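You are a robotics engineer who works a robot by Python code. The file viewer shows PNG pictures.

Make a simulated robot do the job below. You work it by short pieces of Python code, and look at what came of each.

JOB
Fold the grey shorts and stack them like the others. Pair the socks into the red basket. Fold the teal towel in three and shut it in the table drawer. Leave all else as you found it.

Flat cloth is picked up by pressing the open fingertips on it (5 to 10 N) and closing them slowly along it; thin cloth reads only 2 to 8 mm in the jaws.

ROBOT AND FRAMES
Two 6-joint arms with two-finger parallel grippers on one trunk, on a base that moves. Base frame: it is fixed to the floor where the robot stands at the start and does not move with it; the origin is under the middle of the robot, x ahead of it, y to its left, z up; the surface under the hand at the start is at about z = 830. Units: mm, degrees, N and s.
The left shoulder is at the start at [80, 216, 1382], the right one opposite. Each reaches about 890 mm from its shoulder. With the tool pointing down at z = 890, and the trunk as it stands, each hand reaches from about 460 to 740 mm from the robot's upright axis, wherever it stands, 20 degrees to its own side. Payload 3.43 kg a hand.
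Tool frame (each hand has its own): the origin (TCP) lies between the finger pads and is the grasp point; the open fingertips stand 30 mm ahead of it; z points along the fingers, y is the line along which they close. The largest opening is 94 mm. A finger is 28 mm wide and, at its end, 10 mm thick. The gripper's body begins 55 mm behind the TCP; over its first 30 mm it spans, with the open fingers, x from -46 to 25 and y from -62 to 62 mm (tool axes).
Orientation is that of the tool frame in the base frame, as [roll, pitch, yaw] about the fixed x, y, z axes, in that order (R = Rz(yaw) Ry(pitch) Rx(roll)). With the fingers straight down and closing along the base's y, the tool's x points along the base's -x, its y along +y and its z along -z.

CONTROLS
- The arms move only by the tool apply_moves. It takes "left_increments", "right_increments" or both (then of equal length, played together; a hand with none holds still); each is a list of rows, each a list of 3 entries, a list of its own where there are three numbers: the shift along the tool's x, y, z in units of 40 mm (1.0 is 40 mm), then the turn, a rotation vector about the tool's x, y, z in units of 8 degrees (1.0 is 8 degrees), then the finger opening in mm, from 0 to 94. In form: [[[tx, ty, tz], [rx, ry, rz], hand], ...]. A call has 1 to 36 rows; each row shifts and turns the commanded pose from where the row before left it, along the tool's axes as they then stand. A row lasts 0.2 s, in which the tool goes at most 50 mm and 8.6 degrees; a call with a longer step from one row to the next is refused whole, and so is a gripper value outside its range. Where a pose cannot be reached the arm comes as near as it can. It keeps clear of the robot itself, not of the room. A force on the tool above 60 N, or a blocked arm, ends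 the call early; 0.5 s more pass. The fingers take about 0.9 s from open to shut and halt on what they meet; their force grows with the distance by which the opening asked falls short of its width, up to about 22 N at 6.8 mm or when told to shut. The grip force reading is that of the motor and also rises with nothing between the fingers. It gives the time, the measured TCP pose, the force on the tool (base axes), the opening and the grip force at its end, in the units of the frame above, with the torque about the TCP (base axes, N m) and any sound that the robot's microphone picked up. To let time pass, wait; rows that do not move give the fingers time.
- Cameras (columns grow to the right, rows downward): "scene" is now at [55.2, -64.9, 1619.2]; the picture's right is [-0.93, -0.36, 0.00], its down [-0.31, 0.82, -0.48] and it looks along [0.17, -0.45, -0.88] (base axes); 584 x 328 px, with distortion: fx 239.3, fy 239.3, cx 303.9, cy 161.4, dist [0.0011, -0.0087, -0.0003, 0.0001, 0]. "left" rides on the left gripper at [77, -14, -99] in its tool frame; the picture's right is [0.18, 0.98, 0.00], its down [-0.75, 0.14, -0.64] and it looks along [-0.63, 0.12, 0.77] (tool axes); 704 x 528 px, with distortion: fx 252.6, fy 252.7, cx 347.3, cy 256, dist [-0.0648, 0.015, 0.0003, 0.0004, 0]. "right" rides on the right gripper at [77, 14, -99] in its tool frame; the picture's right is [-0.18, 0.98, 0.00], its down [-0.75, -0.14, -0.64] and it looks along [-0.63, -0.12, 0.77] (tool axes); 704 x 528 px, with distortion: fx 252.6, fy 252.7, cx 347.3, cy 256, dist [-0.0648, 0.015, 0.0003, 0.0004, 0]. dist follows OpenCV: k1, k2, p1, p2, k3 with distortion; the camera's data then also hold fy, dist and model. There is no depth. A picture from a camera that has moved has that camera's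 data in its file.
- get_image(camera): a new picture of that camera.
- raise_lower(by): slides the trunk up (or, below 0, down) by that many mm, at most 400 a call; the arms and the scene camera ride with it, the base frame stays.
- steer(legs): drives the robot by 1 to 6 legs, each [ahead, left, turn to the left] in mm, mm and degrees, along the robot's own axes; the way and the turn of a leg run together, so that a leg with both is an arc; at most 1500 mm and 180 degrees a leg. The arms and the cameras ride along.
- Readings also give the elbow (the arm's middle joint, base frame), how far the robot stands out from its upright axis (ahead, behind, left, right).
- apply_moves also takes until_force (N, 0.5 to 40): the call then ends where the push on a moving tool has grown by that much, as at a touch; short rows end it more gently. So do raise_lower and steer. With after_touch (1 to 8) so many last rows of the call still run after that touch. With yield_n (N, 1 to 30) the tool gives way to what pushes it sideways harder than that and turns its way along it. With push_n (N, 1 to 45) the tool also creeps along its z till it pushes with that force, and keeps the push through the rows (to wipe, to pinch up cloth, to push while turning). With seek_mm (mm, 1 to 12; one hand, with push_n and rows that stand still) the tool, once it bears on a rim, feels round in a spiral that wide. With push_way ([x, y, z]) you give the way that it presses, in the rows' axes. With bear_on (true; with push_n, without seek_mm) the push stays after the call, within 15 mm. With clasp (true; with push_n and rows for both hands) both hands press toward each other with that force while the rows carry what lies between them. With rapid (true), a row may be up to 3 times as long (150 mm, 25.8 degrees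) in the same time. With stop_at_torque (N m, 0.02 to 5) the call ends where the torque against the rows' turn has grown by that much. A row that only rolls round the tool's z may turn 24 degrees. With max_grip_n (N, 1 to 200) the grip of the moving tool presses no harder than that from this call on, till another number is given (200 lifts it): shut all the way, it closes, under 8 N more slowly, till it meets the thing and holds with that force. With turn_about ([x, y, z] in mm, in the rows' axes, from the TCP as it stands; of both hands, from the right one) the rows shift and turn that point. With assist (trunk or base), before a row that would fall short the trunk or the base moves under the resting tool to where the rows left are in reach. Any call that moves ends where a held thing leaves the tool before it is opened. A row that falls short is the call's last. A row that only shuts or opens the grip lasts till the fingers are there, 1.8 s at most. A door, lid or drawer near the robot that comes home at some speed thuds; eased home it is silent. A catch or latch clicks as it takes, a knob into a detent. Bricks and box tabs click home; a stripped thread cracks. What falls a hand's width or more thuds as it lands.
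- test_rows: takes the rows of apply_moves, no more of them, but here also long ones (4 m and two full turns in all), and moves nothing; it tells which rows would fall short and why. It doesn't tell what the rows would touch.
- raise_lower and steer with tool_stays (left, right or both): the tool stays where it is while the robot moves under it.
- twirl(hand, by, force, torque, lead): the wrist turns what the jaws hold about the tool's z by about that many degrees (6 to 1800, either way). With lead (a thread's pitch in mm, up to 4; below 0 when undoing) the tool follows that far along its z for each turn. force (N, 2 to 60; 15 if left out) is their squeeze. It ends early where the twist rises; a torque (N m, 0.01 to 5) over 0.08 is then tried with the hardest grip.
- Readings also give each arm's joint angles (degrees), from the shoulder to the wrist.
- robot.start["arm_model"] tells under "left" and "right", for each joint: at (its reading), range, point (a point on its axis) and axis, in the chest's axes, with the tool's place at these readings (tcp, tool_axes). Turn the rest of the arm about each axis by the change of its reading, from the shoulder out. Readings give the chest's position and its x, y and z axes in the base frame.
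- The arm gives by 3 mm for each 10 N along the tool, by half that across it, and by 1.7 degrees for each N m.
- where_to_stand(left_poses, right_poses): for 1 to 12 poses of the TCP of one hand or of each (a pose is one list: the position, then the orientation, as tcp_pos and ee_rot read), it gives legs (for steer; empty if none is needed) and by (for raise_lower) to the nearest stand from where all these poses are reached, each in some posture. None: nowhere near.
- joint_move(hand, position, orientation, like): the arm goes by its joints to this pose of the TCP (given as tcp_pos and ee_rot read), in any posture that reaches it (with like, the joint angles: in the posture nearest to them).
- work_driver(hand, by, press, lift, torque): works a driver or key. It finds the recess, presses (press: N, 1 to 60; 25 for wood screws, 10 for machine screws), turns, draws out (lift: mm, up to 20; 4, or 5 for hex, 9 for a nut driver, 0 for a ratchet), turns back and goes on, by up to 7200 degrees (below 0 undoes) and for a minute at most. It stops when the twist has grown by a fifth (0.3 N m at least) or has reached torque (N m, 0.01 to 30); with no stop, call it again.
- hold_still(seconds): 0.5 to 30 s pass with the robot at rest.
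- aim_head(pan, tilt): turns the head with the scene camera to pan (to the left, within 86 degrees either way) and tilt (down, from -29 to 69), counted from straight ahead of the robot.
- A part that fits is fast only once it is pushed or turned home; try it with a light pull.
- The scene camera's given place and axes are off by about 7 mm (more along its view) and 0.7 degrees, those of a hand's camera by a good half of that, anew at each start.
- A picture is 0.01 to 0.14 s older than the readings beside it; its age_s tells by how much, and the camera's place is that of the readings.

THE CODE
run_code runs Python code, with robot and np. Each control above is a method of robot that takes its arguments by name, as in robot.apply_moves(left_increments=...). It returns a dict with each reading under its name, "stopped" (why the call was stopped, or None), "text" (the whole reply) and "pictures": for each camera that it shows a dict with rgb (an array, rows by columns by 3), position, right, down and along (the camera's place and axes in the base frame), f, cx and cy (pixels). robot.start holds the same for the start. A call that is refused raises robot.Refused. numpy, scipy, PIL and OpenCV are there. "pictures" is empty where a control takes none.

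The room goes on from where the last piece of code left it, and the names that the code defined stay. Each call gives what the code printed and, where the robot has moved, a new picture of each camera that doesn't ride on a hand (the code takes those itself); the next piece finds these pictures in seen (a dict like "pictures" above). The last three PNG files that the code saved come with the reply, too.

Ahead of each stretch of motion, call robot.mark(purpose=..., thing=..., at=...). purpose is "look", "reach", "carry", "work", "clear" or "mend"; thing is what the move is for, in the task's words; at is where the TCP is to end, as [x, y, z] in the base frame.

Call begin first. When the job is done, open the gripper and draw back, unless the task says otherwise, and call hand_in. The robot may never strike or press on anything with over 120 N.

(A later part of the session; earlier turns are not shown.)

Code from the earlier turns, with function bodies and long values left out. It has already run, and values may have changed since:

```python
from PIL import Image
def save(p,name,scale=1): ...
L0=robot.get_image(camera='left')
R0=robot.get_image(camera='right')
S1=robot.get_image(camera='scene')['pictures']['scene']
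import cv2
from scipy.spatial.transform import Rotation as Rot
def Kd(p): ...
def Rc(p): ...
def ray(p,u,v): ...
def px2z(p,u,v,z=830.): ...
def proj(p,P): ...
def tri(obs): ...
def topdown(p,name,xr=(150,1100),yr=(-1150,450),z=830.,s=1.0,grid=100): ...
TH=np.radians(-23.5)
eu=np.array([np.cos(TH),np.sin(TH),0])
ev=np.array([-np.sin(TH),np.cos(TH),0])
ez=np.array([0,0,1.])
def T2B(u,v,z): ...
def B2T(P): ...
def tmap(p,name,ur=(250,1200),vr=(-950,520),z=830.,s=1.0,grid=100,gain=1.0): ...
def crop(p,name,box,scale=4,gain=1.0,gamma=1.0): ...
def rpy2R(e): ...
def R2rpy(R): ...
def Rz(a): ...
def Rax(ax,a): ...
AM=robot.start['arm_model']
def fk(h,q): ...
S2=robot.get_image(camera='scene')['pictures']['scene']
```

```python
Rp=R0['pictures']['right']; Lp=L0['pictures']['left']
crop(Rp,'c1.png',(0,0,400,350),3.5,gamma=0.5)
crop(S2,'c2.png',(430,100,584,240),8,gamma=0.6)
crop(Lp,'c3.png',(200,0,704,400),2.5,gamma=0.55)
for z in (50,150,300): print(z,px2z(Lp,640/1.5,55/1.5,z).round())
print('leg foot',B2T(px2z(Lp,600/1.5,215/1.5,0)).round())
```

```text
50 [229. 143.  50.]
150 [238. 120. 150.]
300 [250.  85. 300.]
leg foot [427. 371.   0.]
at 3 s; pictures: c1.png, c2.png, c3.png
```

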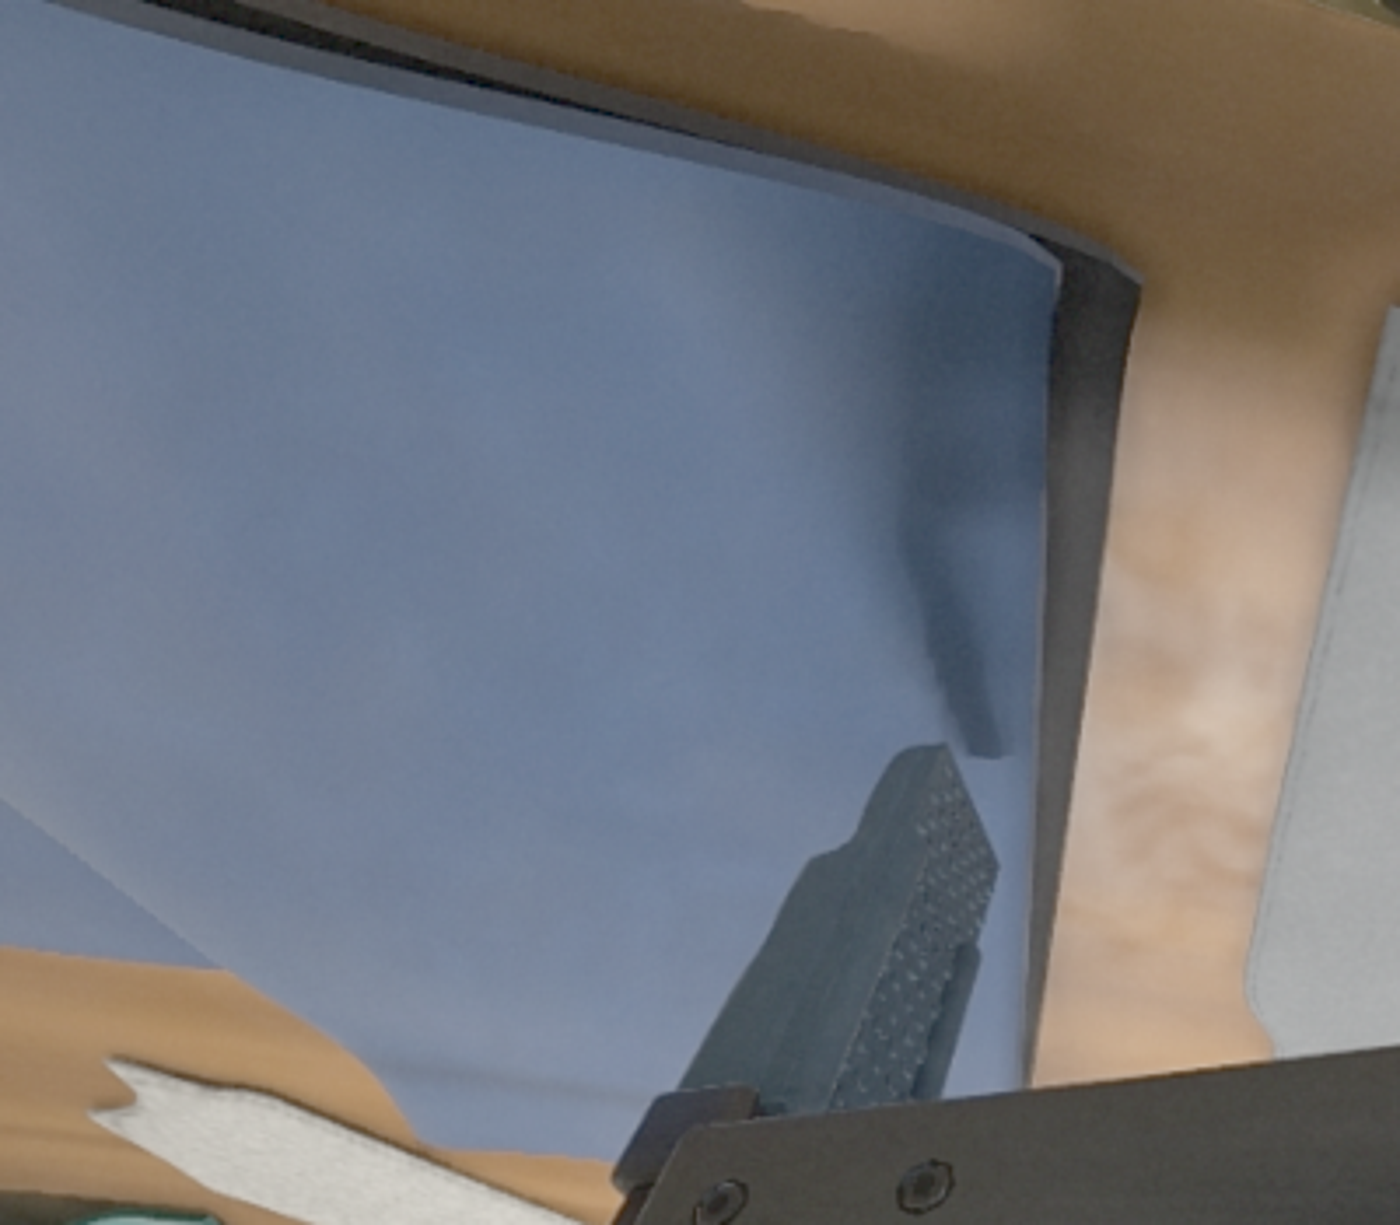

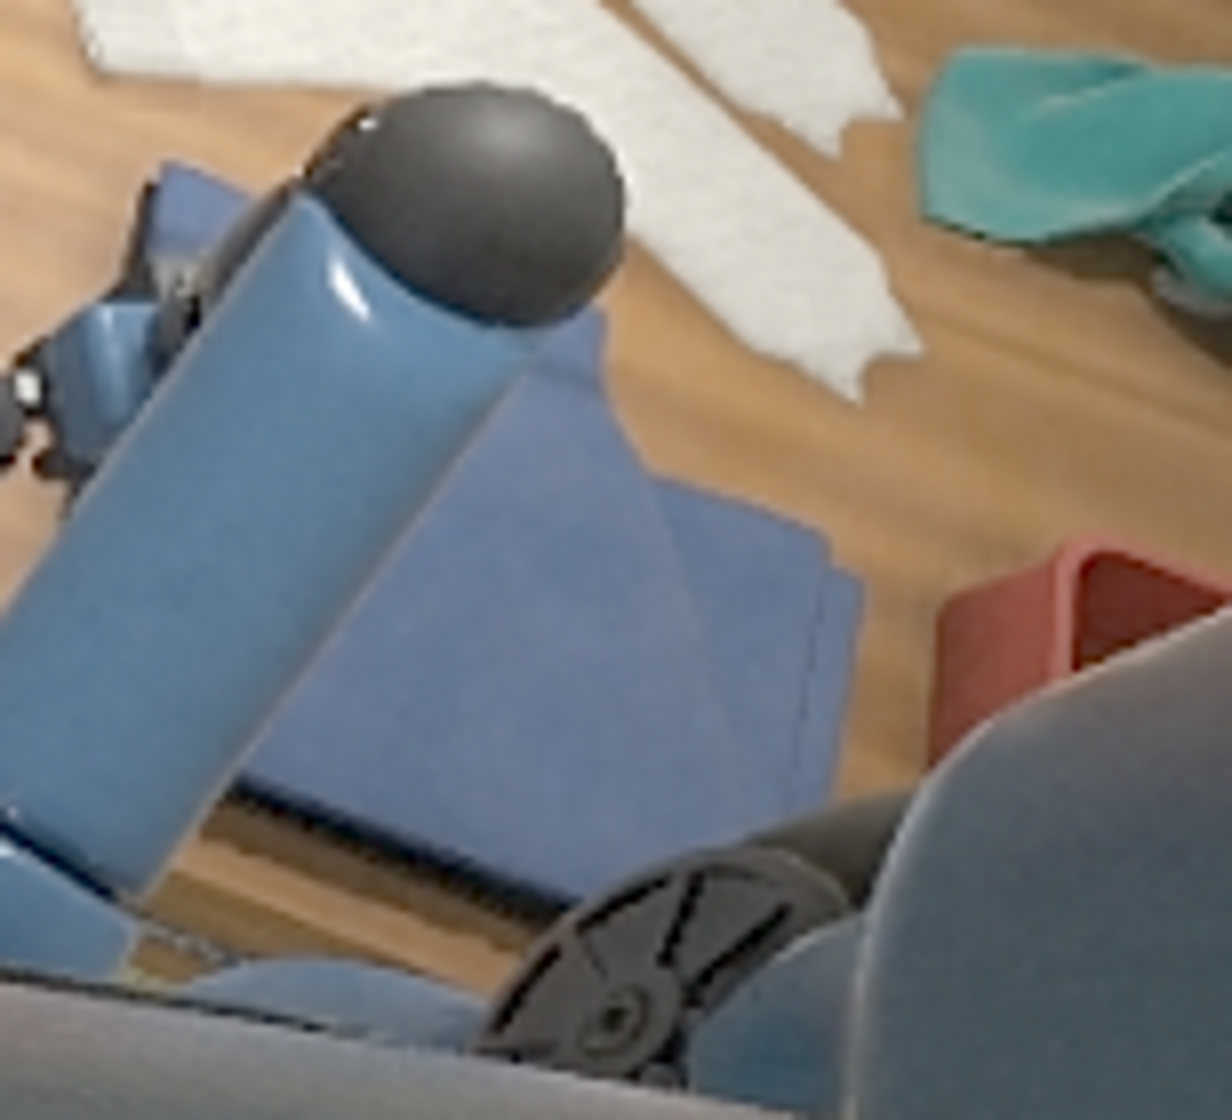

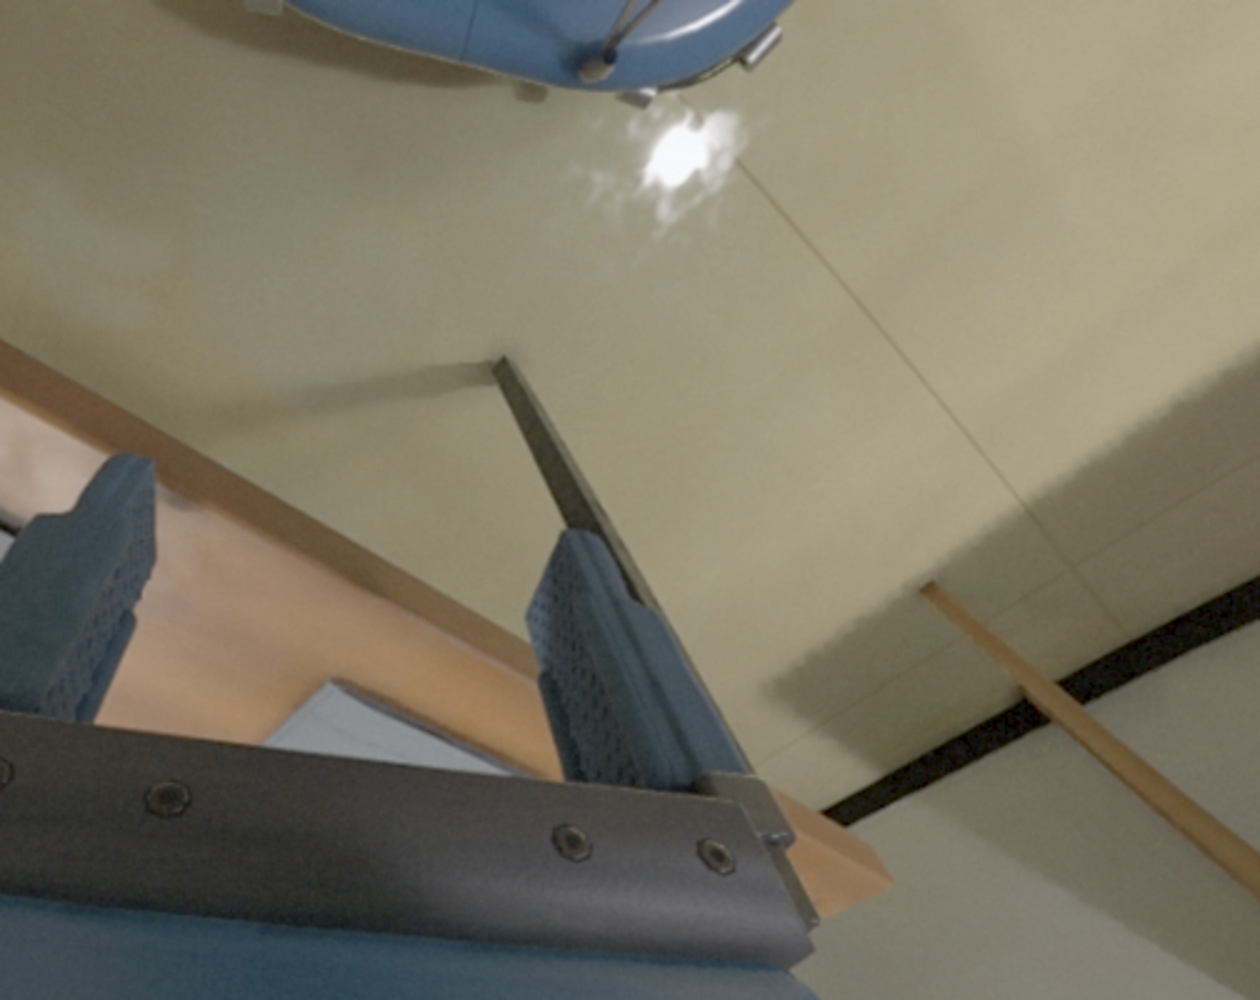

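```python
L1=np.hypot(37.1,362.4); A1=np.degrees(np.arctan2(37.1,362.4)); L2=np.hypot(37.0,317.6); A2=-np.degrees(np.arctan2(37.0,317.6))
R_ZERO=np.diag([-1.,1,-1])
LIM=np.array(AM['left']['range'])
def ik(h,p,R):
    """p,R in chest frame; all solutions (7 joints), with limit margins"""
    sg=1 if h=='left' else -1
    w=p-R[:,2]*205-np.array([79.8,215.7*sg,0.2]); out=[]
    for flip in (1,-1):
        yaw=np.degrees(np.arctan2(w[1]*flip,w[0]*flip)); r=np.hypot(w[0],w[1])*flip; D=np.hypot(r,w[2])
        c=(D*D-L1*L1-L2*L2)/(2*L1*L2)
        if abs(c)>1: continue
        b=np.degrees(np.arccos(c))
        a=np.degrees(np.arctan2(r,-w[2])-np.arctan2(L2*np.sin(np.radians(b)),L1+L2*c))
        j1=a-A1; j3=b+A1-A2
        Rf=Rz(yaw)@Rot.from_euler('y',-(j1+j3),degrees=True).as_matrix()
        M=Rf.T@R@R_ZERO.T
        b5=np.degrees(np.arccos(np.clip(M[2,2],-1,1)))
        for s5 in (1,-1):
            be=b5*s5; sb=np.sin(np.radians(be))
            if abs(sb)<1e-4: al=0; ga=np.degrees(np.arctan2(M[1,0],M[0,0]))
            else:
                al=np.degrees(np.arctan2(M[1,2]/sb,M[0,2]/sb)); ga=np.degrees(np.arctan2(M[2,1]/sb,-M[2,0]/sb))
            q=np.array([yaw*sg,j1,0,j3,al*sg,-be,ga*sg])
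            m=np.minimum(q-LIM[:,0],LIM[:,1]-q); m[2]=99; m[3]=min(m[3],b)
            out.append((q,m.min()))
    return out
def ikbest(h,p,R,like=None):
    s=ik(h,p,R)
    if not s: return None,-99
    if like is None: like=np.array([0,20,0,80,0,-90,0.])
    return min(s,key=lambda x:np.abs(x[0]-like)[[0,1,3,4,5]].sum())
st=robot.start
for h in ('left','right'):
    print(ikbest(h,np.array(st[h+'_tcp_pos'])-np.array(st['chest position']),rpy2R(st[h+'_ee_rot'])),st[h+'_joint angles'])
def toolR(yaw=0,tilt=0,tdir=0):
    """tool down, yaw in table frame (0: closing along v, camera toward robot); fingers leaned by tilt toward table direction tdir. Returns base-frame R"""
    d=np.array([np.cos(np.radians(tdir)),np.sin(np.radians(tdir)),0]); ax=np.cross([0,0,-1.],d)
    return Rz(np.degrees(TH))@Rax(ax,tilt)@Rz(yaw)@R_ZERO
for u in (800,900,1000,1050,1100):
    w=robot.where_to_stand(left_poses=[list(T2B(u,200,860))+list(R2rpy(toolR()))])
    print(u,w.get('legs'),w.get('by'),w['text'][:300])
```

```text
(array([-4.17822958e+01,  9.02408540e+00,  0.00000000e+00,  9.64713243e+01,
       -5.43804807e-15, -1.05495410e+02,  4.16822958e+01]), np.float64(9.504590322040144)) [-41.8, 9.0, 0.0, 96.5, 0.0, -105.6, 41.7]
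(array([ 3.52375204e+01,  3.80882890e-01,  0.00000000e+00,  1.13763049e+02,
       -2.65166356e-02, -1.14004598e+02, -3.51482498e+01]), np.float64(0.9954015546755102)) [35.3, 0.4, 0.0, 113.8, 0.0, -114.0, -35.2]
800 [[225.0, -150.0, 0.0], [0.0, 0.0, -15.0]] -100.0 legs: [[225.0, -150.0, 0.0], [0.0, 0.0, -15.0]]
by: -100.0
900 [[225.0, 0.0, 0.0], [0.0, 0.0, -60.0]] -100.0 legs: [[225.0, 0.0, 0.0], [0.0, 0.0, -60.0]]
by: -100.0
1000 [[225.0, -75.0, 0.0], [0.0, 0.0, -60.0]] -100.0 legs: [[225.0, -75.0, 0.0], [0.0, 0.0, -60.0]]
by: -100.0
1050 [[225.0, -75.0, 0.0], [0.0, 0.0, -60.0]] -200.0 legs: [[225.0, -75.0, 0.0], [0.0, 0.0, -60.0]]
by: -200.0
1100 None None legs: None
by: None
at 3 s; pictures: scene
```

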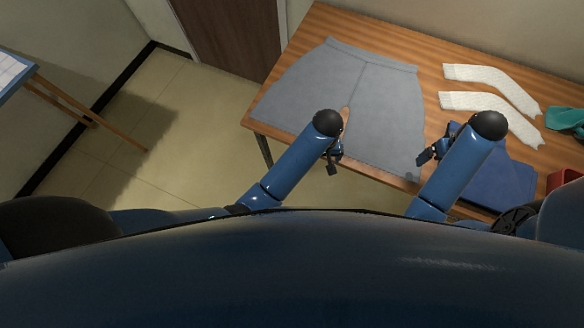

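```python
RT=Rz(np.degrees(TH))
def chest_of(stand):
    u0,v0,hd,zc=stand
    return T2B(u0,v0,zc), Rz(np.degrees(TH)+hd)
def segd(p1,q1,p2,q2):
    d1=q1-p1;d2=q2-p2;r=p1-p2;a=d1@d1;e=d2@d2;f=d2@r;c=d1@r;b=d1@d2;den=a*e-b*b
    s=np.clip((b*f-c*e)/den,0,1) if den>1e-6 else 0
    t=(b*s+f)/e
    if t<0: t=0;s=np.clip(-c/a,0,1)
    elif t>1: t=1;s=np.clip((b-c)/a,0,1)
    return np.linalg.norm(p1+d1*s-p2-d2*t)
def caps(h,q,p,R):
    sg=1 if h=='left' else -1
    sh=np.array([79.8,215.7*sg,0.2]); yaw=np.radians(q[0]*sg); a=np.radians(q[1]+A1)
    el=sh+L1*np.array([np.sin(a)*np.cos(yaw),np.sin(a)*np.sin(yaw),-np.cos(a)])
    w=p-R[:,2]*205
    return [(sh,el,58),(el,w,48),(w,p-R[:,2]*70,50),(p-R[:,2]*75-R[:,1]*40,p-R[:,2]*75+R[:,1]*40,32),(p-R[:,2]*60,p+R[:,2]*20,22),(p+R@np.array([77,0,-99.]),p+R@np.array([40,0,-150.]),25)]
BODY=[(np.array([20,-60,0.]),np.array([20,-60,-260.]),105),(np.array([20,60,0.]),np.array([20,60,-260.]),105),(np.array([0,0,0.]),np.array([0,0,-900.]),110)]
def clear(cA,cB): return min(segd(a[0],a[1],b[0],b[1])-a[2]-b[2] for a in cA for b in cB)
def evalpose(stand,h,P,R,like=None):
    c,Rb=chest_of(stand); p=Rb.T@(P-c); Rr=Rb.T@R
    q,m=ikbest(h,p,Rr,like)
    if q is None: return None,-99,None
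    cp=caps(h,q,p,Rr)
    return q,m,cp
def evalpair(stand,PL,RL,PR,RR):
    ql,ml,cl=evalpose(stand,'left',PL,RL); qr,mr,cr=evalpose(stand,'right',PR,RR)
    if ql is None or qr is None: return -99,-99,ql,qr
    cc=min(clear(cl,cr),clear(cl[1:],BODY),clear(cr[1:],BODY),cl[0][1][2]+stand[3]-830-75,cr[0][1][2]+stand[3]-830-75)
    return min(ml,mr),cc,ql,qr
def Rtool(yaw,tu,tv):
    """lean tu toward +u, then tv toward +v (fingers)"""
    return RT@Rax([1,0,0],tv)@Rax([0,-1,0],tu)@Rz(yaw)@R_ZERO
print(B2T(Rtool(0,30,0)[:,2]),B2T(Rtool(0,0,30)[:,2]))
def foldpose(s,u,Rr,tu,tve,k=0.7):
    v=100+Rr*np.cos(np.pi*s); z=862+k*Rr*np.sin(np.pi*s)
    return T2B(u,v,z),Rtool(0,tu,tve*s)
import itertools
res=[]
for asg in ('Lwaist','Lhem'):
  for hd in range(-60,61,15):
    for u0 in (130,190,245):
      for v0 in range(-200,351,75):
        for zc in (1300,1400,1490):
          for tuw,tuh in ((30,0),(0,0),(30,25)):
            sc=99;
            for s in (0,1,0.5,0.25,0.75):
                W=foldpose(s,900,190,tuw,25); H=foldpose(s,470,305,tuh,25)
                a=(W+H) if asg=='Lwaist' else (H+W)
                m,cc,_,_=evalpair((u0,v0,hd,zc),*a)
                sc=min(sc,m,cc/3)
                if sc<-12: break
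            res.append((round(sc,1),asg,hd,u0,v0,zc,tuw,tuh))
res.sort(reverse=True)
for x in res[:20]: print(x)
```

```text
[ 5.00000000e-01 -3.92075560e-18 -8.66025404e-01] [-7.23926597e-18  5.00000000e-01 -8.66025404e-01]
(np.float64(-12.0), 'Lwaist', -15, 130, 175, 1300, 30, 25)
(np.float64(-12.0), 'Lhem', 15, 245, 325, 1300, 30, 25)
(np.float64(-12.1), 'Lwaist', -15, 130, 175, 1400, 30, 25)
(np.float64(-12.1), 'Lwaist', -45, 130, 325, 1300, 0, 0)
(np.float64(-12.1), 'Lhem', 0, 245, 325, 1300, 30, 25)
(np.float64(-12.2), 'Lwaist', -15, 190, 325, 1300, 30, 25)
(np.float64(-12.2), 'Lwaist', -45, 130, 325, 1400, 0, 0)
(np.float64(-12.2), 'Lhem', 60, 190, 325, 1300, 30, 25)
(np.float64(-12.3), 'Lwaist', 0, 190, 250, 1300, 30, 25)
(np.float64(-12.6), 'Lwaist', 0, 245, 325, 1400, 30, 25)
(np.float64(-12.6), 'Lwaist', -45, 130, 325, 1490, 30, 0)
(np.float64(-12.6), 'Lhem', 60, 245, 325, 1490, 30, 25)
(np.float64(-12.6), 'Lhem', 60, 245, 325, 1400, 30, 25)
(np.float64(-12.9), 'Lwaist', -15, 245, 250, 1300, 0, 0)
(np.float64(-13.0), 'Lwaist', 0, 190, 25, 1300, 30, 25)
(np.float64(-13.1), 'Lwaist', 15, 245, 175, 1300, 30, 25)
(np.float64(-13.2), 'Lwaist', 15, 245, 175, 1400, 30, 0)
(np.float64(-13.2), 'Lwaist', -30, 245, 325, 1490, 30, 0)
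(np.float64(-13.2), 'Lwaist', -30, 245, 325, 1490, 0, 0)
(np.float64(-13.2), 'Lwaist', -30, 245, 325, 1400, 0, 0)
at 3 s; pictures: none, as the robot has not moved
```

```python
def search(ss,asgs=('Lwaist','Lhem'),v0s=range(-450,151,75),tve=25):
  res=[]
  for asg in asgs:
   for hd in range(-60,61,15):
    for u0 in (110,170,230):
      for v0 in v0s:
        for zc in (1320,1400,1490):
          for tuw,tuh in ((30,0),(0,0),(30,25)):
            sc=99;
            for s in ss:
                W=foldpose(s,900,190,tuw,tve); H=foldpose(s,470,305,tuh,tve)
                a=(W+H) if asg=='Lwaist' else (H+W)
                m,cc,_,_=evalpair((u0,v0,hd,zc),*a)
                sc=min(sc,m,cc/3)
                if sc<-5: sc=-99;break
            res.append((round(float(sc),1),asg,hd,u0,v0,zc,tuw,tuh))
  res.sort(reverse=True); return res
for ss in ((0,0.2,0.4),(1,0.8,0.6)):
    res=search(ss)
    for asg in ('Lwaist','Lhem'):
        print(ss,asg)
        for x in [r for r in res if r[1]==asg][:10]: print('  ',x)
```

```text
(0, 0.2, 0.4) Lwaist
   (-99.0, 'Lwaist', 60, 230, 150, 1490, 30, 25)
   (-99.0, 'Lwaist', 60, 230, 150, 1490, 30, 0)
   (-99.0, 'Lwaist', 60, 230, 150, 1490, 0, 0)
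   (-99.0, 'Lwaist', 60, 230, 150, 1400, 30, 25)
   (-99.0, 'Lwaist', 60, 230, 150, 1400, 30, 0)
   (-99.0, 'Lwaist', 60, 230, 150, 1400, 0, 0)
   (-99.0, 'Lwaist', 60, 230, 150, 1320, 30, 25)
   (-99.0, 'Lwaist', 60, 230, 150, 1320, 30, 0)
   (-99.0, 'Lwaist', 60, 230, 150, 1320, 0, 0)
   (-99.0, 'Lwaist', 60, 230, 75, 1490, 30, 25)
(0, 0.2, 0.4) Lhem
   (5.3, 'Lhem', 60, 170, -75, 1400, 30, 25)
   (2.9, 'Lhem', 60, 230, -75, 1400, 30, 25)
   (0.0, 'Lhem', 45, 170, 0, 1400, 30, 25)
   (-0.8, 'Lhem', 60, 110, 0, 1400, 30, 25)
   (-1.3, 'Lhem', 60, 110, -75, 1320, 30, 25)
   (-2.7, 'Lhem', 60, 110, 0, 1320, 30, 25)
   (-2.8, 'Lhem', 45, 110, 75, 1400, 30, 25)
   (-3.5, 'Lhem', 60, 170, 0, 1400, 30, 25)
   (-4.5, 'Lhem', 45, 230, 0, 1400, 30, 25)
   (-99.0, 'Lhem', 60, 230, 150, 1490, 30, 25)
(1, 0.8, 0.6) Lwaist
   (0.1, 'Lwaist', -60, 170, 150, 1400, 30, 25)
   (-0.6, 'Lwaist', -45, 230, 150, 1400, 30, 25)
   (-1.4, 'Lwaist', -45, 230, 75, 1490, 30, 0)
   (-1.4, 'Lwaist', -60, 110, 150, 1320, 30, 25)
   (-1.6, 'Lwaist', -60, 230, 150, 1490, 30, 25)
   (-3.1, 'Lwaist', -45, 110, 75, 1320, 30, 25)
   (-3.2, 'Lwaist', -60, 230, 150, 1400, 30, 25)
   (-4.3, 'Lwaist', -60, 230, 150, 1490, 30, 0)
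   (-5.0, 'Lwaist', -30, 110, 0, 1320, 30, 25)
   (-99.0, 'Lwaist', 60, 230, 150, 1490, 30, 25)
(1, 0.8, 0.6) Lhem
   (4.6, 'Lhem', 60, 230, -450, 1490, 30, 25)
   (3.8, 'Lhem', 60, 230, -450, 1400, 30, 25)
   (3.5, 'Lhem', 60, 170, -450, 1400, 30, 25)
   (2.3, 'Lhem', 60, 230, -450, 1490, 30, 0)
   (1.1, 'Lhem', 45, 170, -375, 1400, 30, 25)
   (0.0, 'Lhem', 45, 230, -375, 1490, 30, 0)
   (-0.2, 'Lhem', 60, 170, -450, 1320, 30, 25)
   (-2.6, 'Lhem', 60, 170, -450, 1400, 30, 0)
   (-2.9, 'Lhem', 60, 230, -450, 1320, 30, 25)
   (-3.3, 'Lhem', 45, 230, -375, 1490, 30, 25)
at 3 s; pictures: none, as the robot has not moved
```

```python
robot.mark(purpose="look", thing="the room to the right of the robot", at=[385,-57,874])
r=robot.aim_head(pan=-86,tilt=25)
S3=robot.get_image(camera='scene')['pictures']['scene']
crop(S3,'s1.png',(0,0,584,328),2.5,gamma=0.7)
print(S3['position'])
```

```text
[  37.4  -99.4 1674.1]
at 5 s; pictures: scene, s1.png
```

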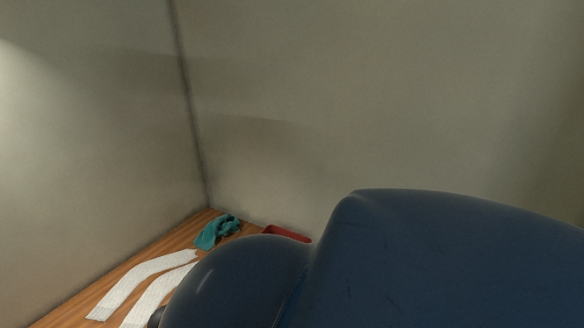

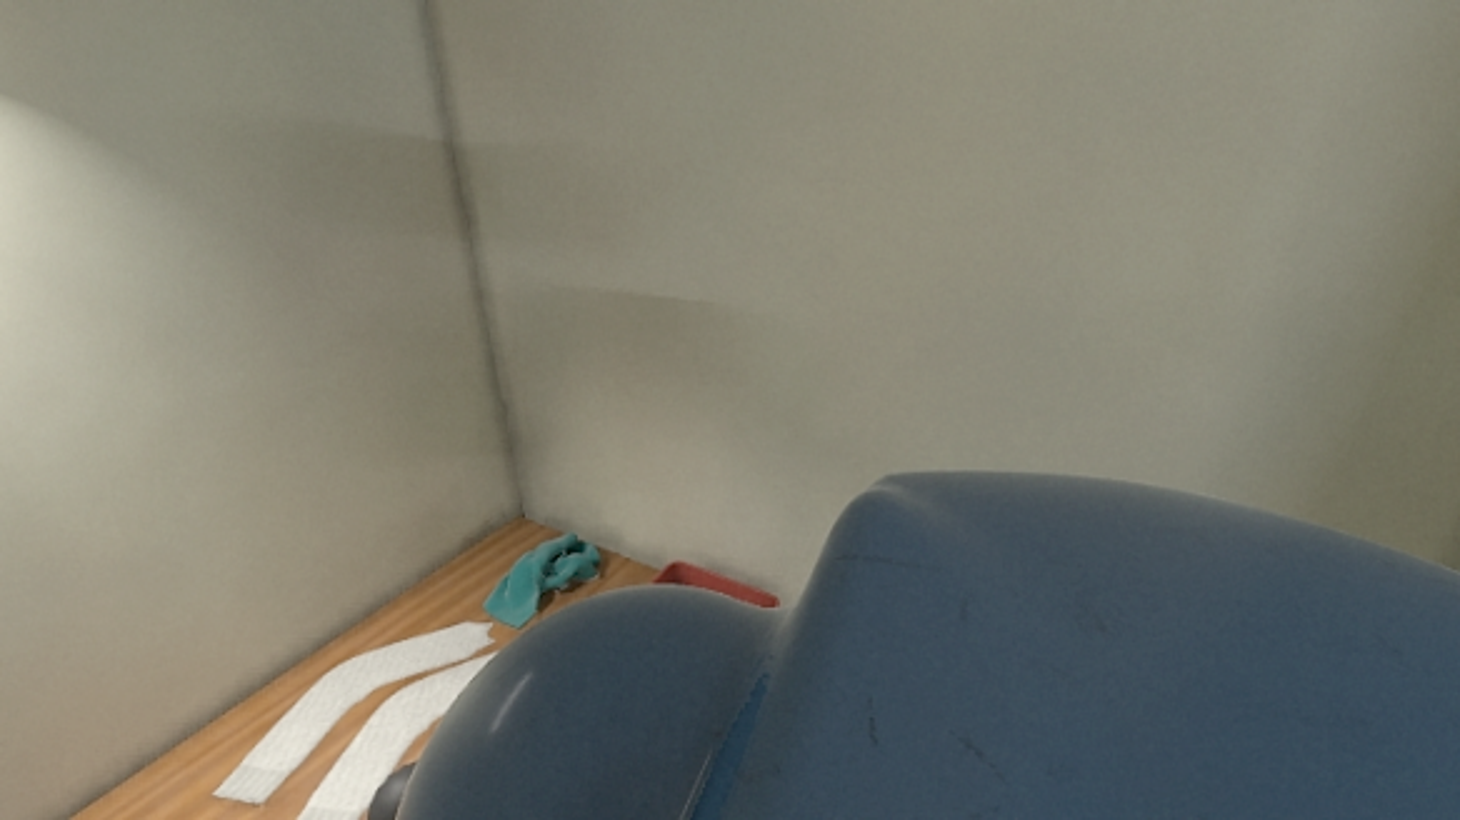

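```python
S0=robot.start['pictures']['scene']
a=tmap(S0,None,ur=(380,1000),vr=(-300,480),s=1.0,gain=1.3); b=tmap(S2,None,ur=(380,1000),vr=(-300,480),s=1.0,gain=1.2)
Image.fromarray(np.hstack([a,b])).save('t1.png')
tmap(Lp,'t2.png',ur=(350,700),vr=(-250,480),z=832,s=2,gain=1.5,grid=50)
from scipy.optimize import differential_evolution
def score_half(x,ss,verbose=False):
    u0,v0,hd,zc,tuw,tuh,tve,yw,yh=x; sc=99
    for s in ss:
        PW,RW=foldpose(s,905,185,tuw,tve); PH,RH=foldpose(s,465,290,tuh,tve)
        m,cc,ql,qr=evalpair((u0,v0,hd,zc),PH,RH,PW,RW)
        if verbose: print(s,round(m,1),round(cc),None if ql is None else ql.round(),None if qr is None else qr.round())
        if m==-99:
            c,Rb=chest_of((u0,v0,hd,zc)); return -30-np.linalg.norm(PW-c)/100
        sc=min(sc,m,cc/3)
    return sc
for ss,vb,tv in (((0,0.15,0.3),(-150,120),(0,30)),((1,0.85,0.7),(-380,-250),(15,30))):
    o=differential_evolution(lambda x:-score_half(list(x)+[0,0],ss),[(100,205),vb,(30,60),(1330,1480),(0,35),(0,35),tv],maxiter=25,popsize=8,seed=1,polish=False)
    print(o.x.round(),-o.fun); score_half(list(o.x)+[0,0],ss,True)
```

```text
[ 201. -117.   59. 1379.   34.   34.    5.] 16.562425123337945
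0 22.4 84 [-11.  13.   0.  83.  26. -73. -51.] [  8.  43.   0.  35. -31. -58.  63.]
0.15 27.6 74 [-14.  11.   0. 102.  23. -87. -41.] [ 10.  35.   0.  60. -26. -72.  53.]
0.3 16.6 53 [-24.   8.   0. 121.  18. -98. -28.] [ 14.  28.   0.  80. -23. -82.  43.]
[ 188. -376.   44. 1461.   35.   10.   16.] 6.182760223978164
1 8.5 22 [-57.  -2.   0.  91. -18. -84.  13.] [  2.  40.   0.  21. -26. -28.  66.]
0.85 17.0 19 [-51.  -2.   0. 109. -15. -98.   3.] [  0.  35.   0.  43. -20. -46.  58.]
0.7 6.9 35 [ -34.    1.    0.  119.  -10. -108.  -14.] [ -4.  45.   0.  33. -24. -49.  63.]
at 5 s; pictures: t1.png, t2.png
```

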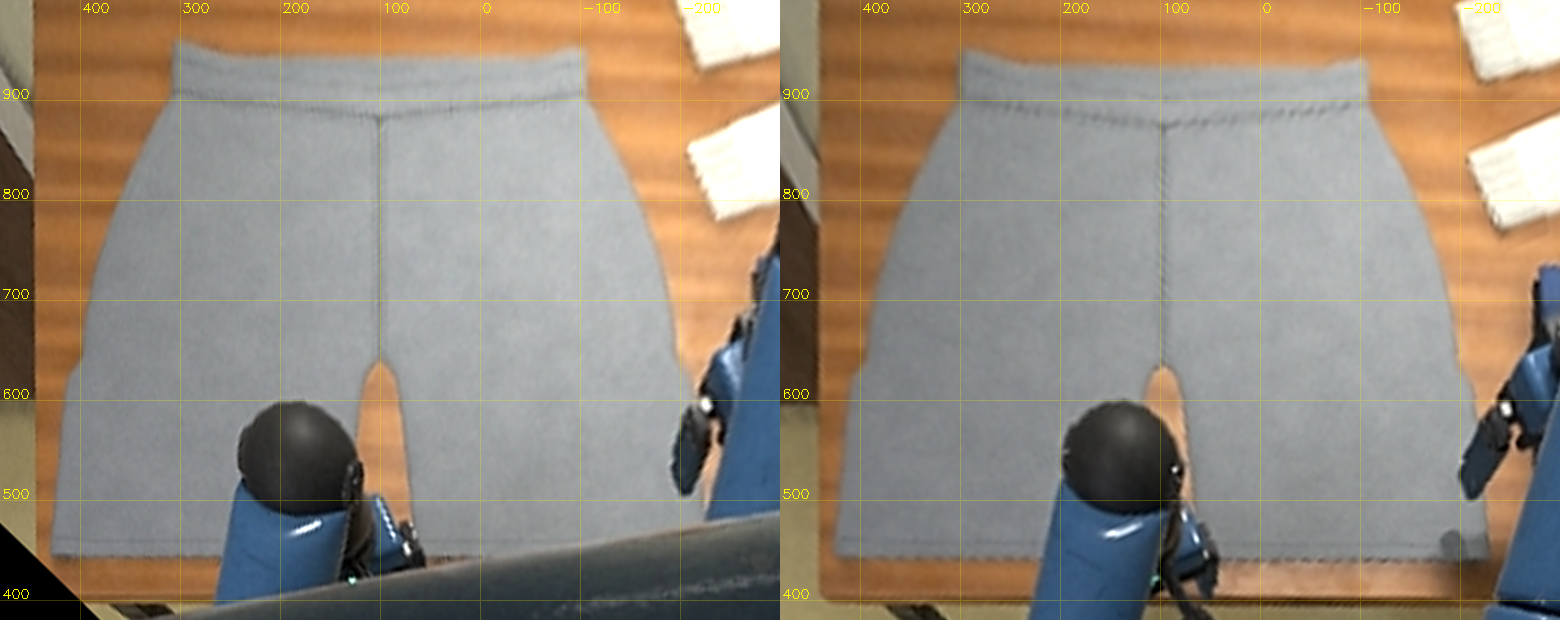

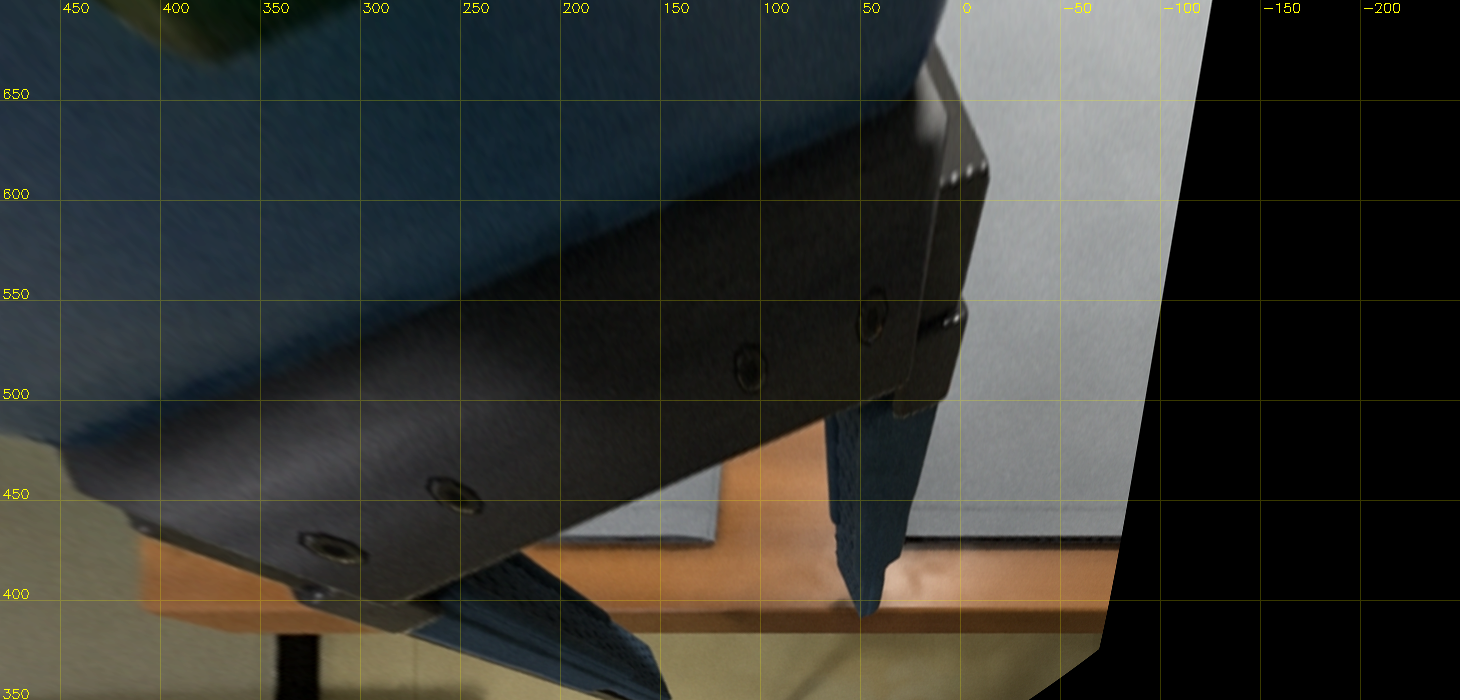

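```python
from scipy.spatial.transform import Slerp
from scipy.interpolate import PchipInterpolator
ST=dict(r)
GW={'left':94.,'right':94.}
def upd(res,show=True):
    global ST
    if 'left_tcp_pos' in res: ST=dict(res)
    if show: status()
    return res
def pose(h): return np.array(ST[h+'_tcp_pos'],float), rpy2R(ST[h+'_ee_rot'])
def stand_now():
    c=np.array(ST['chest position']); ax=np.array(ST['chest axes'][0]); t=B2T(c)
    return (t[0],t[1],np.degrees(np.arctan2(ax[1],ax[0])-TH),t[2])
def status():
    print('t',ST['t'],'stopped',ST['stopped'],'stand',np.round(stand_now(),1))
    for h in ('left','right'):
        P,R=pose(h); print(' ',h,'T',B2T(P).round(1),'tip',B2T(P+30*R[:,2]).round(1),'zdir',B2T(R[:,2]).round(2),'F',ST[h+'_wrist_force'],'w',ST[h+'_gripper_width'],'g',ST[h+'_finger_force'],'q',np.round(ST[h+'_joint angles']).astype(int).tolist())
    ex=[l for l in ST['text'].split('\n') if not l.startswith(('t:','left_','right_','trunk travel','robot x','stands out','chest ','head pan'))]
    if ex: print('  ',ex)
def sample(paths,step=40,astep=7,ease=True,n=None,smooth=True):
    """paths: {hand:[(P,R,w),...]} same length, from the present pose. returns {hand:[(P,R,w)]} per row"""
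    full={}
    for h,wp in paths.items():
        P,R=pose(h); full[h]=[(P,R,GW[h])]+list(wp)
    m=len(next(iter(full.values())))
    dur=[max(max(np.linalg.norm(f[i+1][0]-f[i][0])/step,Rot.from_matrix(f[i+1][1]@f[i][1].T).magnitude()*57.3/astep,abs(f[i+1][2]-f[i][2])/25,0.05) for f in full.values()) for i in range(m-1)]
    tk=np.concatenate([[0],np.cumsum(dur)]); T=tk[-1]
    N=n or max(1,int(np.ceil(T+(1.5 if ease and T>1 else 0))))
    while True:
        wts=np.ones(N)
        if ease and N>=3: wts[0]=wts[-1]=0.45
        if ease and N>=6: wts[1]=wts[-2]=0.85
        ts=np.clip(np.cumsum(wts)/wts.sum()*T,0,T); out={}; ok=True
        for h,f in full.items():
            Ps=np.array([x[0] for x in f])
            if smooth and m>2: Pt=B2T(Ps); Pq=PchipInterpolator(tk,Pt)(ts); Pi=Pq[:,:1]*eu+Pq[:,1:2]*ev+Pq[:,2:]*ez
            else: Pi=np.stack([np.interp(ts,tk,Ps[:,k]) for k in range(3)],1)
            Ri=Slerp(tk,Rot.from_matrix([x[1] for x in f]))(ts).as_matrix(); wi=np.interp(ts,tk,[x[2] for x in f])
            out[h]=list(zip(Pi,Ri,wi))
            for row in torows(h,out[h]):
                if np.linalg.norm(row[0])*40>49.5 or np.linalg.norm(row[1])*8>8.5: ok=False
        if ok: return out
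        N+=1
def torows(h,seq,start=None):
    P,R=start or pose(h); rows=[]
    for P2,R2,w in seq:
        rows.append([list(map(float,R.T@(P2-P)/40)),list(map(float,Rot.from_matrix(R.T@R2).as_rotvec(degrees=True)/8)),float(np.clip(w,0,94))]); P,R=P2,R2
    return rows
def check(seqs,stand=None,verbose=False):
    stand=stand or stand_now(); n=len(next(iter(seqs.values()))); like={h:np.array(ST[h+'_joint angles']) for h in ('left','right')}; worst=[99,999,0]
    for i in range(n):
        cp={}; ms={}
        for h in like:
            P,R=seqs[h][i][:2] if h in seqs else pose(h)
            q,m,c=evalpose(stand,h,P,R,like[h])
            if q is None: print('row',i,h,'out of reach',B2T(P).round()); worst[0]=-99; continue
            if h in seqs: worst[0]=min(worst[0],m); worst[2]=max(worst[2],np.abs(q-like[h]).max())
            like[h]=q; cp[h]=c; ms[h]=round(m)
        if len(cp)==2:
            cc=min(clear(cp['left'],cp['right']),clear(cp['left'][1:],BODY),clear(cp['right'][1:],BODY)); worst[1]=min(worst[1],cc)
            if verbose: print(i,ms,round(cc),like['left'].round().astype(int).tolist(),like['right'].round().astype(int).tolist())
    print('rows',n,'joint margin %.0f clearance %.0f max joint step %.0f'%tuple(worst)); return worst
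def run(seqs,test=False,show=True,**kw):
    n=len(next(iter(seqs.values())))
    for k in range(0,n,36):
        args={h+'_increments':torows(h,s[k:k+36]) for h,s in seqs.items()}
        if test: print(robot.test_rows(**args)['text']); return
        res=upd(robot.apply_moves(**args,**kw),False)
        for h,s in seqs.items(): GW[h]=float(s[min(k+35,n-1)][2])
        if res['stopped']: break
    if show: status()
    return res
def pic(cam): return robot.get_image(camera=cam)['pictures'][cam]
def drive_to(u,v,hd,**kw):
    s=stand_now(); d=Rz(-s[2])@np.array([u-s[0],v-s[1],0]); return [float(d[0]),float(d[1]),float(hd-s[2])]
def f_all(x,verbose=False):
    u0,v0,v1,hd,zc,tuw,tuh,tuh2=x
    return min(score_half([u0,v0,hd,zc,tuw,tuh,0,0,0],(0,0.15,0.3),verbose),score_half([u0,v1,hd,zc,tuw,tuh2,20,0,0],(0.7,0.85,1),verbose))
for hd in (45,50,55):
  for zc in (1400,1440):
    print(hd,zc,[round(f_all([195,v0,v1,hd,zc,30,25,10]),1) for v0,v1 in ((-40,-370),(-70,-390),(-70,-420))])
f_all([195,-70,-400,50,1420,30,25,10],True)
```

```text
45 1400 [np.float64(-3.2), np.float64(-39.6), np.float64(-39.6)]
45 1440 [np.float64(-39.7), np.float64(-39.8), np.float64(-39.8)]
50 1400 [np.float64(-2.2), np.float64(-39.6), np.float64(-39.6)]
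50 1440 [np.float64(-39.7), np.float64(-39.8), np.float64(-39.8)]
55 1400 [np.float64(-1.1), np.float64(-0.4), np.float64(0.7)]
55 1440 [np.float64(-0.2), np.float64(-39.8), np.float64(-39.8)]
0 -99 -99 [ -9.   6.   0.  88.  17. -75. -43.] None
0.7 2.4 36 [ -37.    7.    0.  119.  -12. -113.  -20.] [  3.  40.   0.  53. -15. -63.  55.]
0.85 12.4 12 [ -53.    1.    0.  112.  -18. -103.   -4.] [  7.  30.   0.  60. -10. -58.  50.]
1 26.4 14 [-60.  -1.   0.  96. -21. -89.   7.] [ 10.  29.   0.  51.  -8. -45.  50.]
at 5 s; pictures: none, as the robot has not moved
```

```python
def f_all(x,verbose=False):
    u0,u1,v1,dv,hd,dh,zc,tuw,tuh,tuh2,tuw2=x
    return min(score_half([u0,v1+dv,hd,zc,tuw,tuh,0,0,0],(0,0.3),verbose),score_half([u1,v1,hd+dh,zc,tuw2,tuh2,20,0,0],(0.7,0.85,1),verbose))
o=differential_evolution(lambda x:-f_all(x),[(150,215),(150,215),(-420,-300),(280,360),(40,60),(0,4),(1350,1470),(15,32),(0,30),(0,35),(10,45)],maxiter=35,popsize=6,seed=2,polish=False)
print(o.x.round(),-o.fun); f_all(o.x,True)
```

```text
[ 207.  150. -419.  352.   48.    0. 1397.   30.   29.   26.   40.] 6.065533685088515
0 7.9 58 [ -4.   1.   0.  96.  20. -77. -45.] [ -1.  49.   0.  20. -29. -52.  63.]
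0.3 12.3 42 [ -21.   -2.    0.  131.   13. -103.  -21.] [  4.  29.   0.  75. -20. -82.  42.]
0.7 16.2 42 [-31.   6.   0. 122.  -5. -99. -22.] [ -0.  50.   0.  33. -28. -49.  66.]
0.85 27.7 18 [-48.  -1.   0. 116. -15. -87.  -7.] [  4.  38.   0.  47. -23. -47.  60.]
1 22.4 20 [-55.  -3.   0. 101. -22. -73.   4.] [  6.  38.   0.  35. -26. -33.  66.]
at 5 s; pictures: none, as the robot has not moved
```

```python
def tipP(u,v,z,R): return T2B(u,v,z)-30*R[:,2]
def rel(P,R,sa,sb=None):
    """pose (P,R) as it would be at stand sa -> same arm pose at stand sb (now)"""
    sb=sb or stand_now(); ca,Ra=chest_of(sa); cb,Rb=chest_of(sb)
    return cb+Rb@Ra.T@(P-ca), Rb@Ra.T@R
def arc_leg(u,v,hd):
    a,l,t=drive_to(u,v,hd); th=np.radians(t)
    if abs(th)<1e-3: return [a,l,t]
    M=np.array([[np.sin(th),-(1-np.cos(th))],[1-np.cos(th),np.sin(th)]])/th
    x=np.linalg.solve(M,[a,l]); return [float(x[0]),float(x[1]),t]
SA=(205,-60,48,1382)
RH=Rtool(0,22,0); RW=Rtool(0,28,0)
PH=tipP(465,372,915,RH); PW=tipP(905,250,915,RW)
sq=sample({'left':[(*rel(PH,RH,SA),76)],'right':[(*rel(PW,RW,SA),76)]})
check(sq); run(sq,test=True)
print(evalpair(SA,tipP(473,372,838,RH),RH,tipP(925,250,838,RW),RW))
print(arc_leg(*SA[:3]))
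```

```text
rows 11 joint margin 2 clearance 32 max joint step 9
every row is in reach
(np.float64(29.53774554189603), np.float64(55.84934835535233), array([ -9.47785014,   1.85409321,   0.        , 101.02068033,
        13.53533765, -85.46225446, -37.5221657 ]), array([  3.06900807,  36.87122362,   0.        ,  47.30180595,
       -21.43261924, -65.1471221 ,  50.74294389]))
[132.14794277901242, -169.61473976024058, 24.5]
at 5 s; pictures: scene
```

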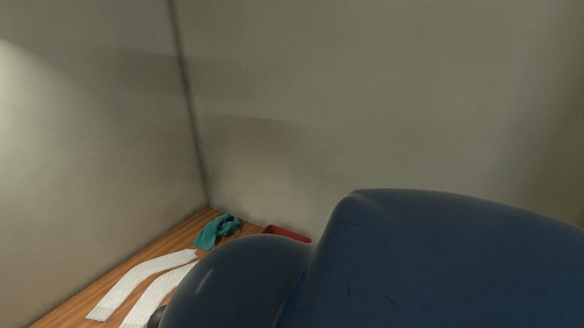

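```python
robot.mark(purpose="reach", thing="grey shorts, left hem and waist corners", at=list(map(float,PH)))
run(sq)
upd(robot.aim_head(pan=-22,tilt=55),False)
S4=pic('scene')
upd(robot.steer(legs=[arc_leg(*SA[:3])]))
S5=pic('scene'); Lp=pic('left'); Rp=pic('right')
crop(S4,'s1.png',(0,0,584,328),2.5,gamma=0.8)
save(Lp,'l.png',1.5); save(Rp,'r.png',1.5)
```

```text
t 7.8 stopped None stand [3.0000e-01 1.0000e-01 2.3500e+01 1.3819e+03]
  left T [405.5 290.5 942.7] tip [415.8 285.8 914.9] zdir [ 0.34 -0.16 -0.93] F [-0.3, 0.2, -0.1] w 75.0 g 0.1 q [-9, 4, 0, 113, 14, -99, -35]
  right T [753.   -2.2 941.6] tip [765.8  -8.1 915.1] zdir [ 0.43 -0.2  -0.88] F [-1.1, 1.0, 0.4] w 77.0 g 0.0 q [2, 33, 0, 69, -20, -82, 46]
   ["left joints allow a turn about the tool's z of: [130.0, -200.0]", "right joints allow a turn about the tool's z of: [120.0, -210.0]"]
t 12.0 stopped None stand [ 204.2  -59.5   47.4 1381.9]
  left T [456.5 370.2 942.5] tip [467.8 370.2 914.7] zdir [ 0.38 -0.   -0.93] F [0.2, 0.2, -0.1] w 75.0 g 0.0 q [-9, 4, 0, 113, 14, -99, -35]
  right T [893.  243.8 941.2] tip [907.  243.6 914.7] zdir [ 0.47 -0.01 -0.88] F [-0.8, -0.1, -0.1] w 77.0 g 0.0 q [2, 33, 0, 69, -20, -82, 46]
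at 12 s; pictures: scene, s1.png, l.png, r.png
```

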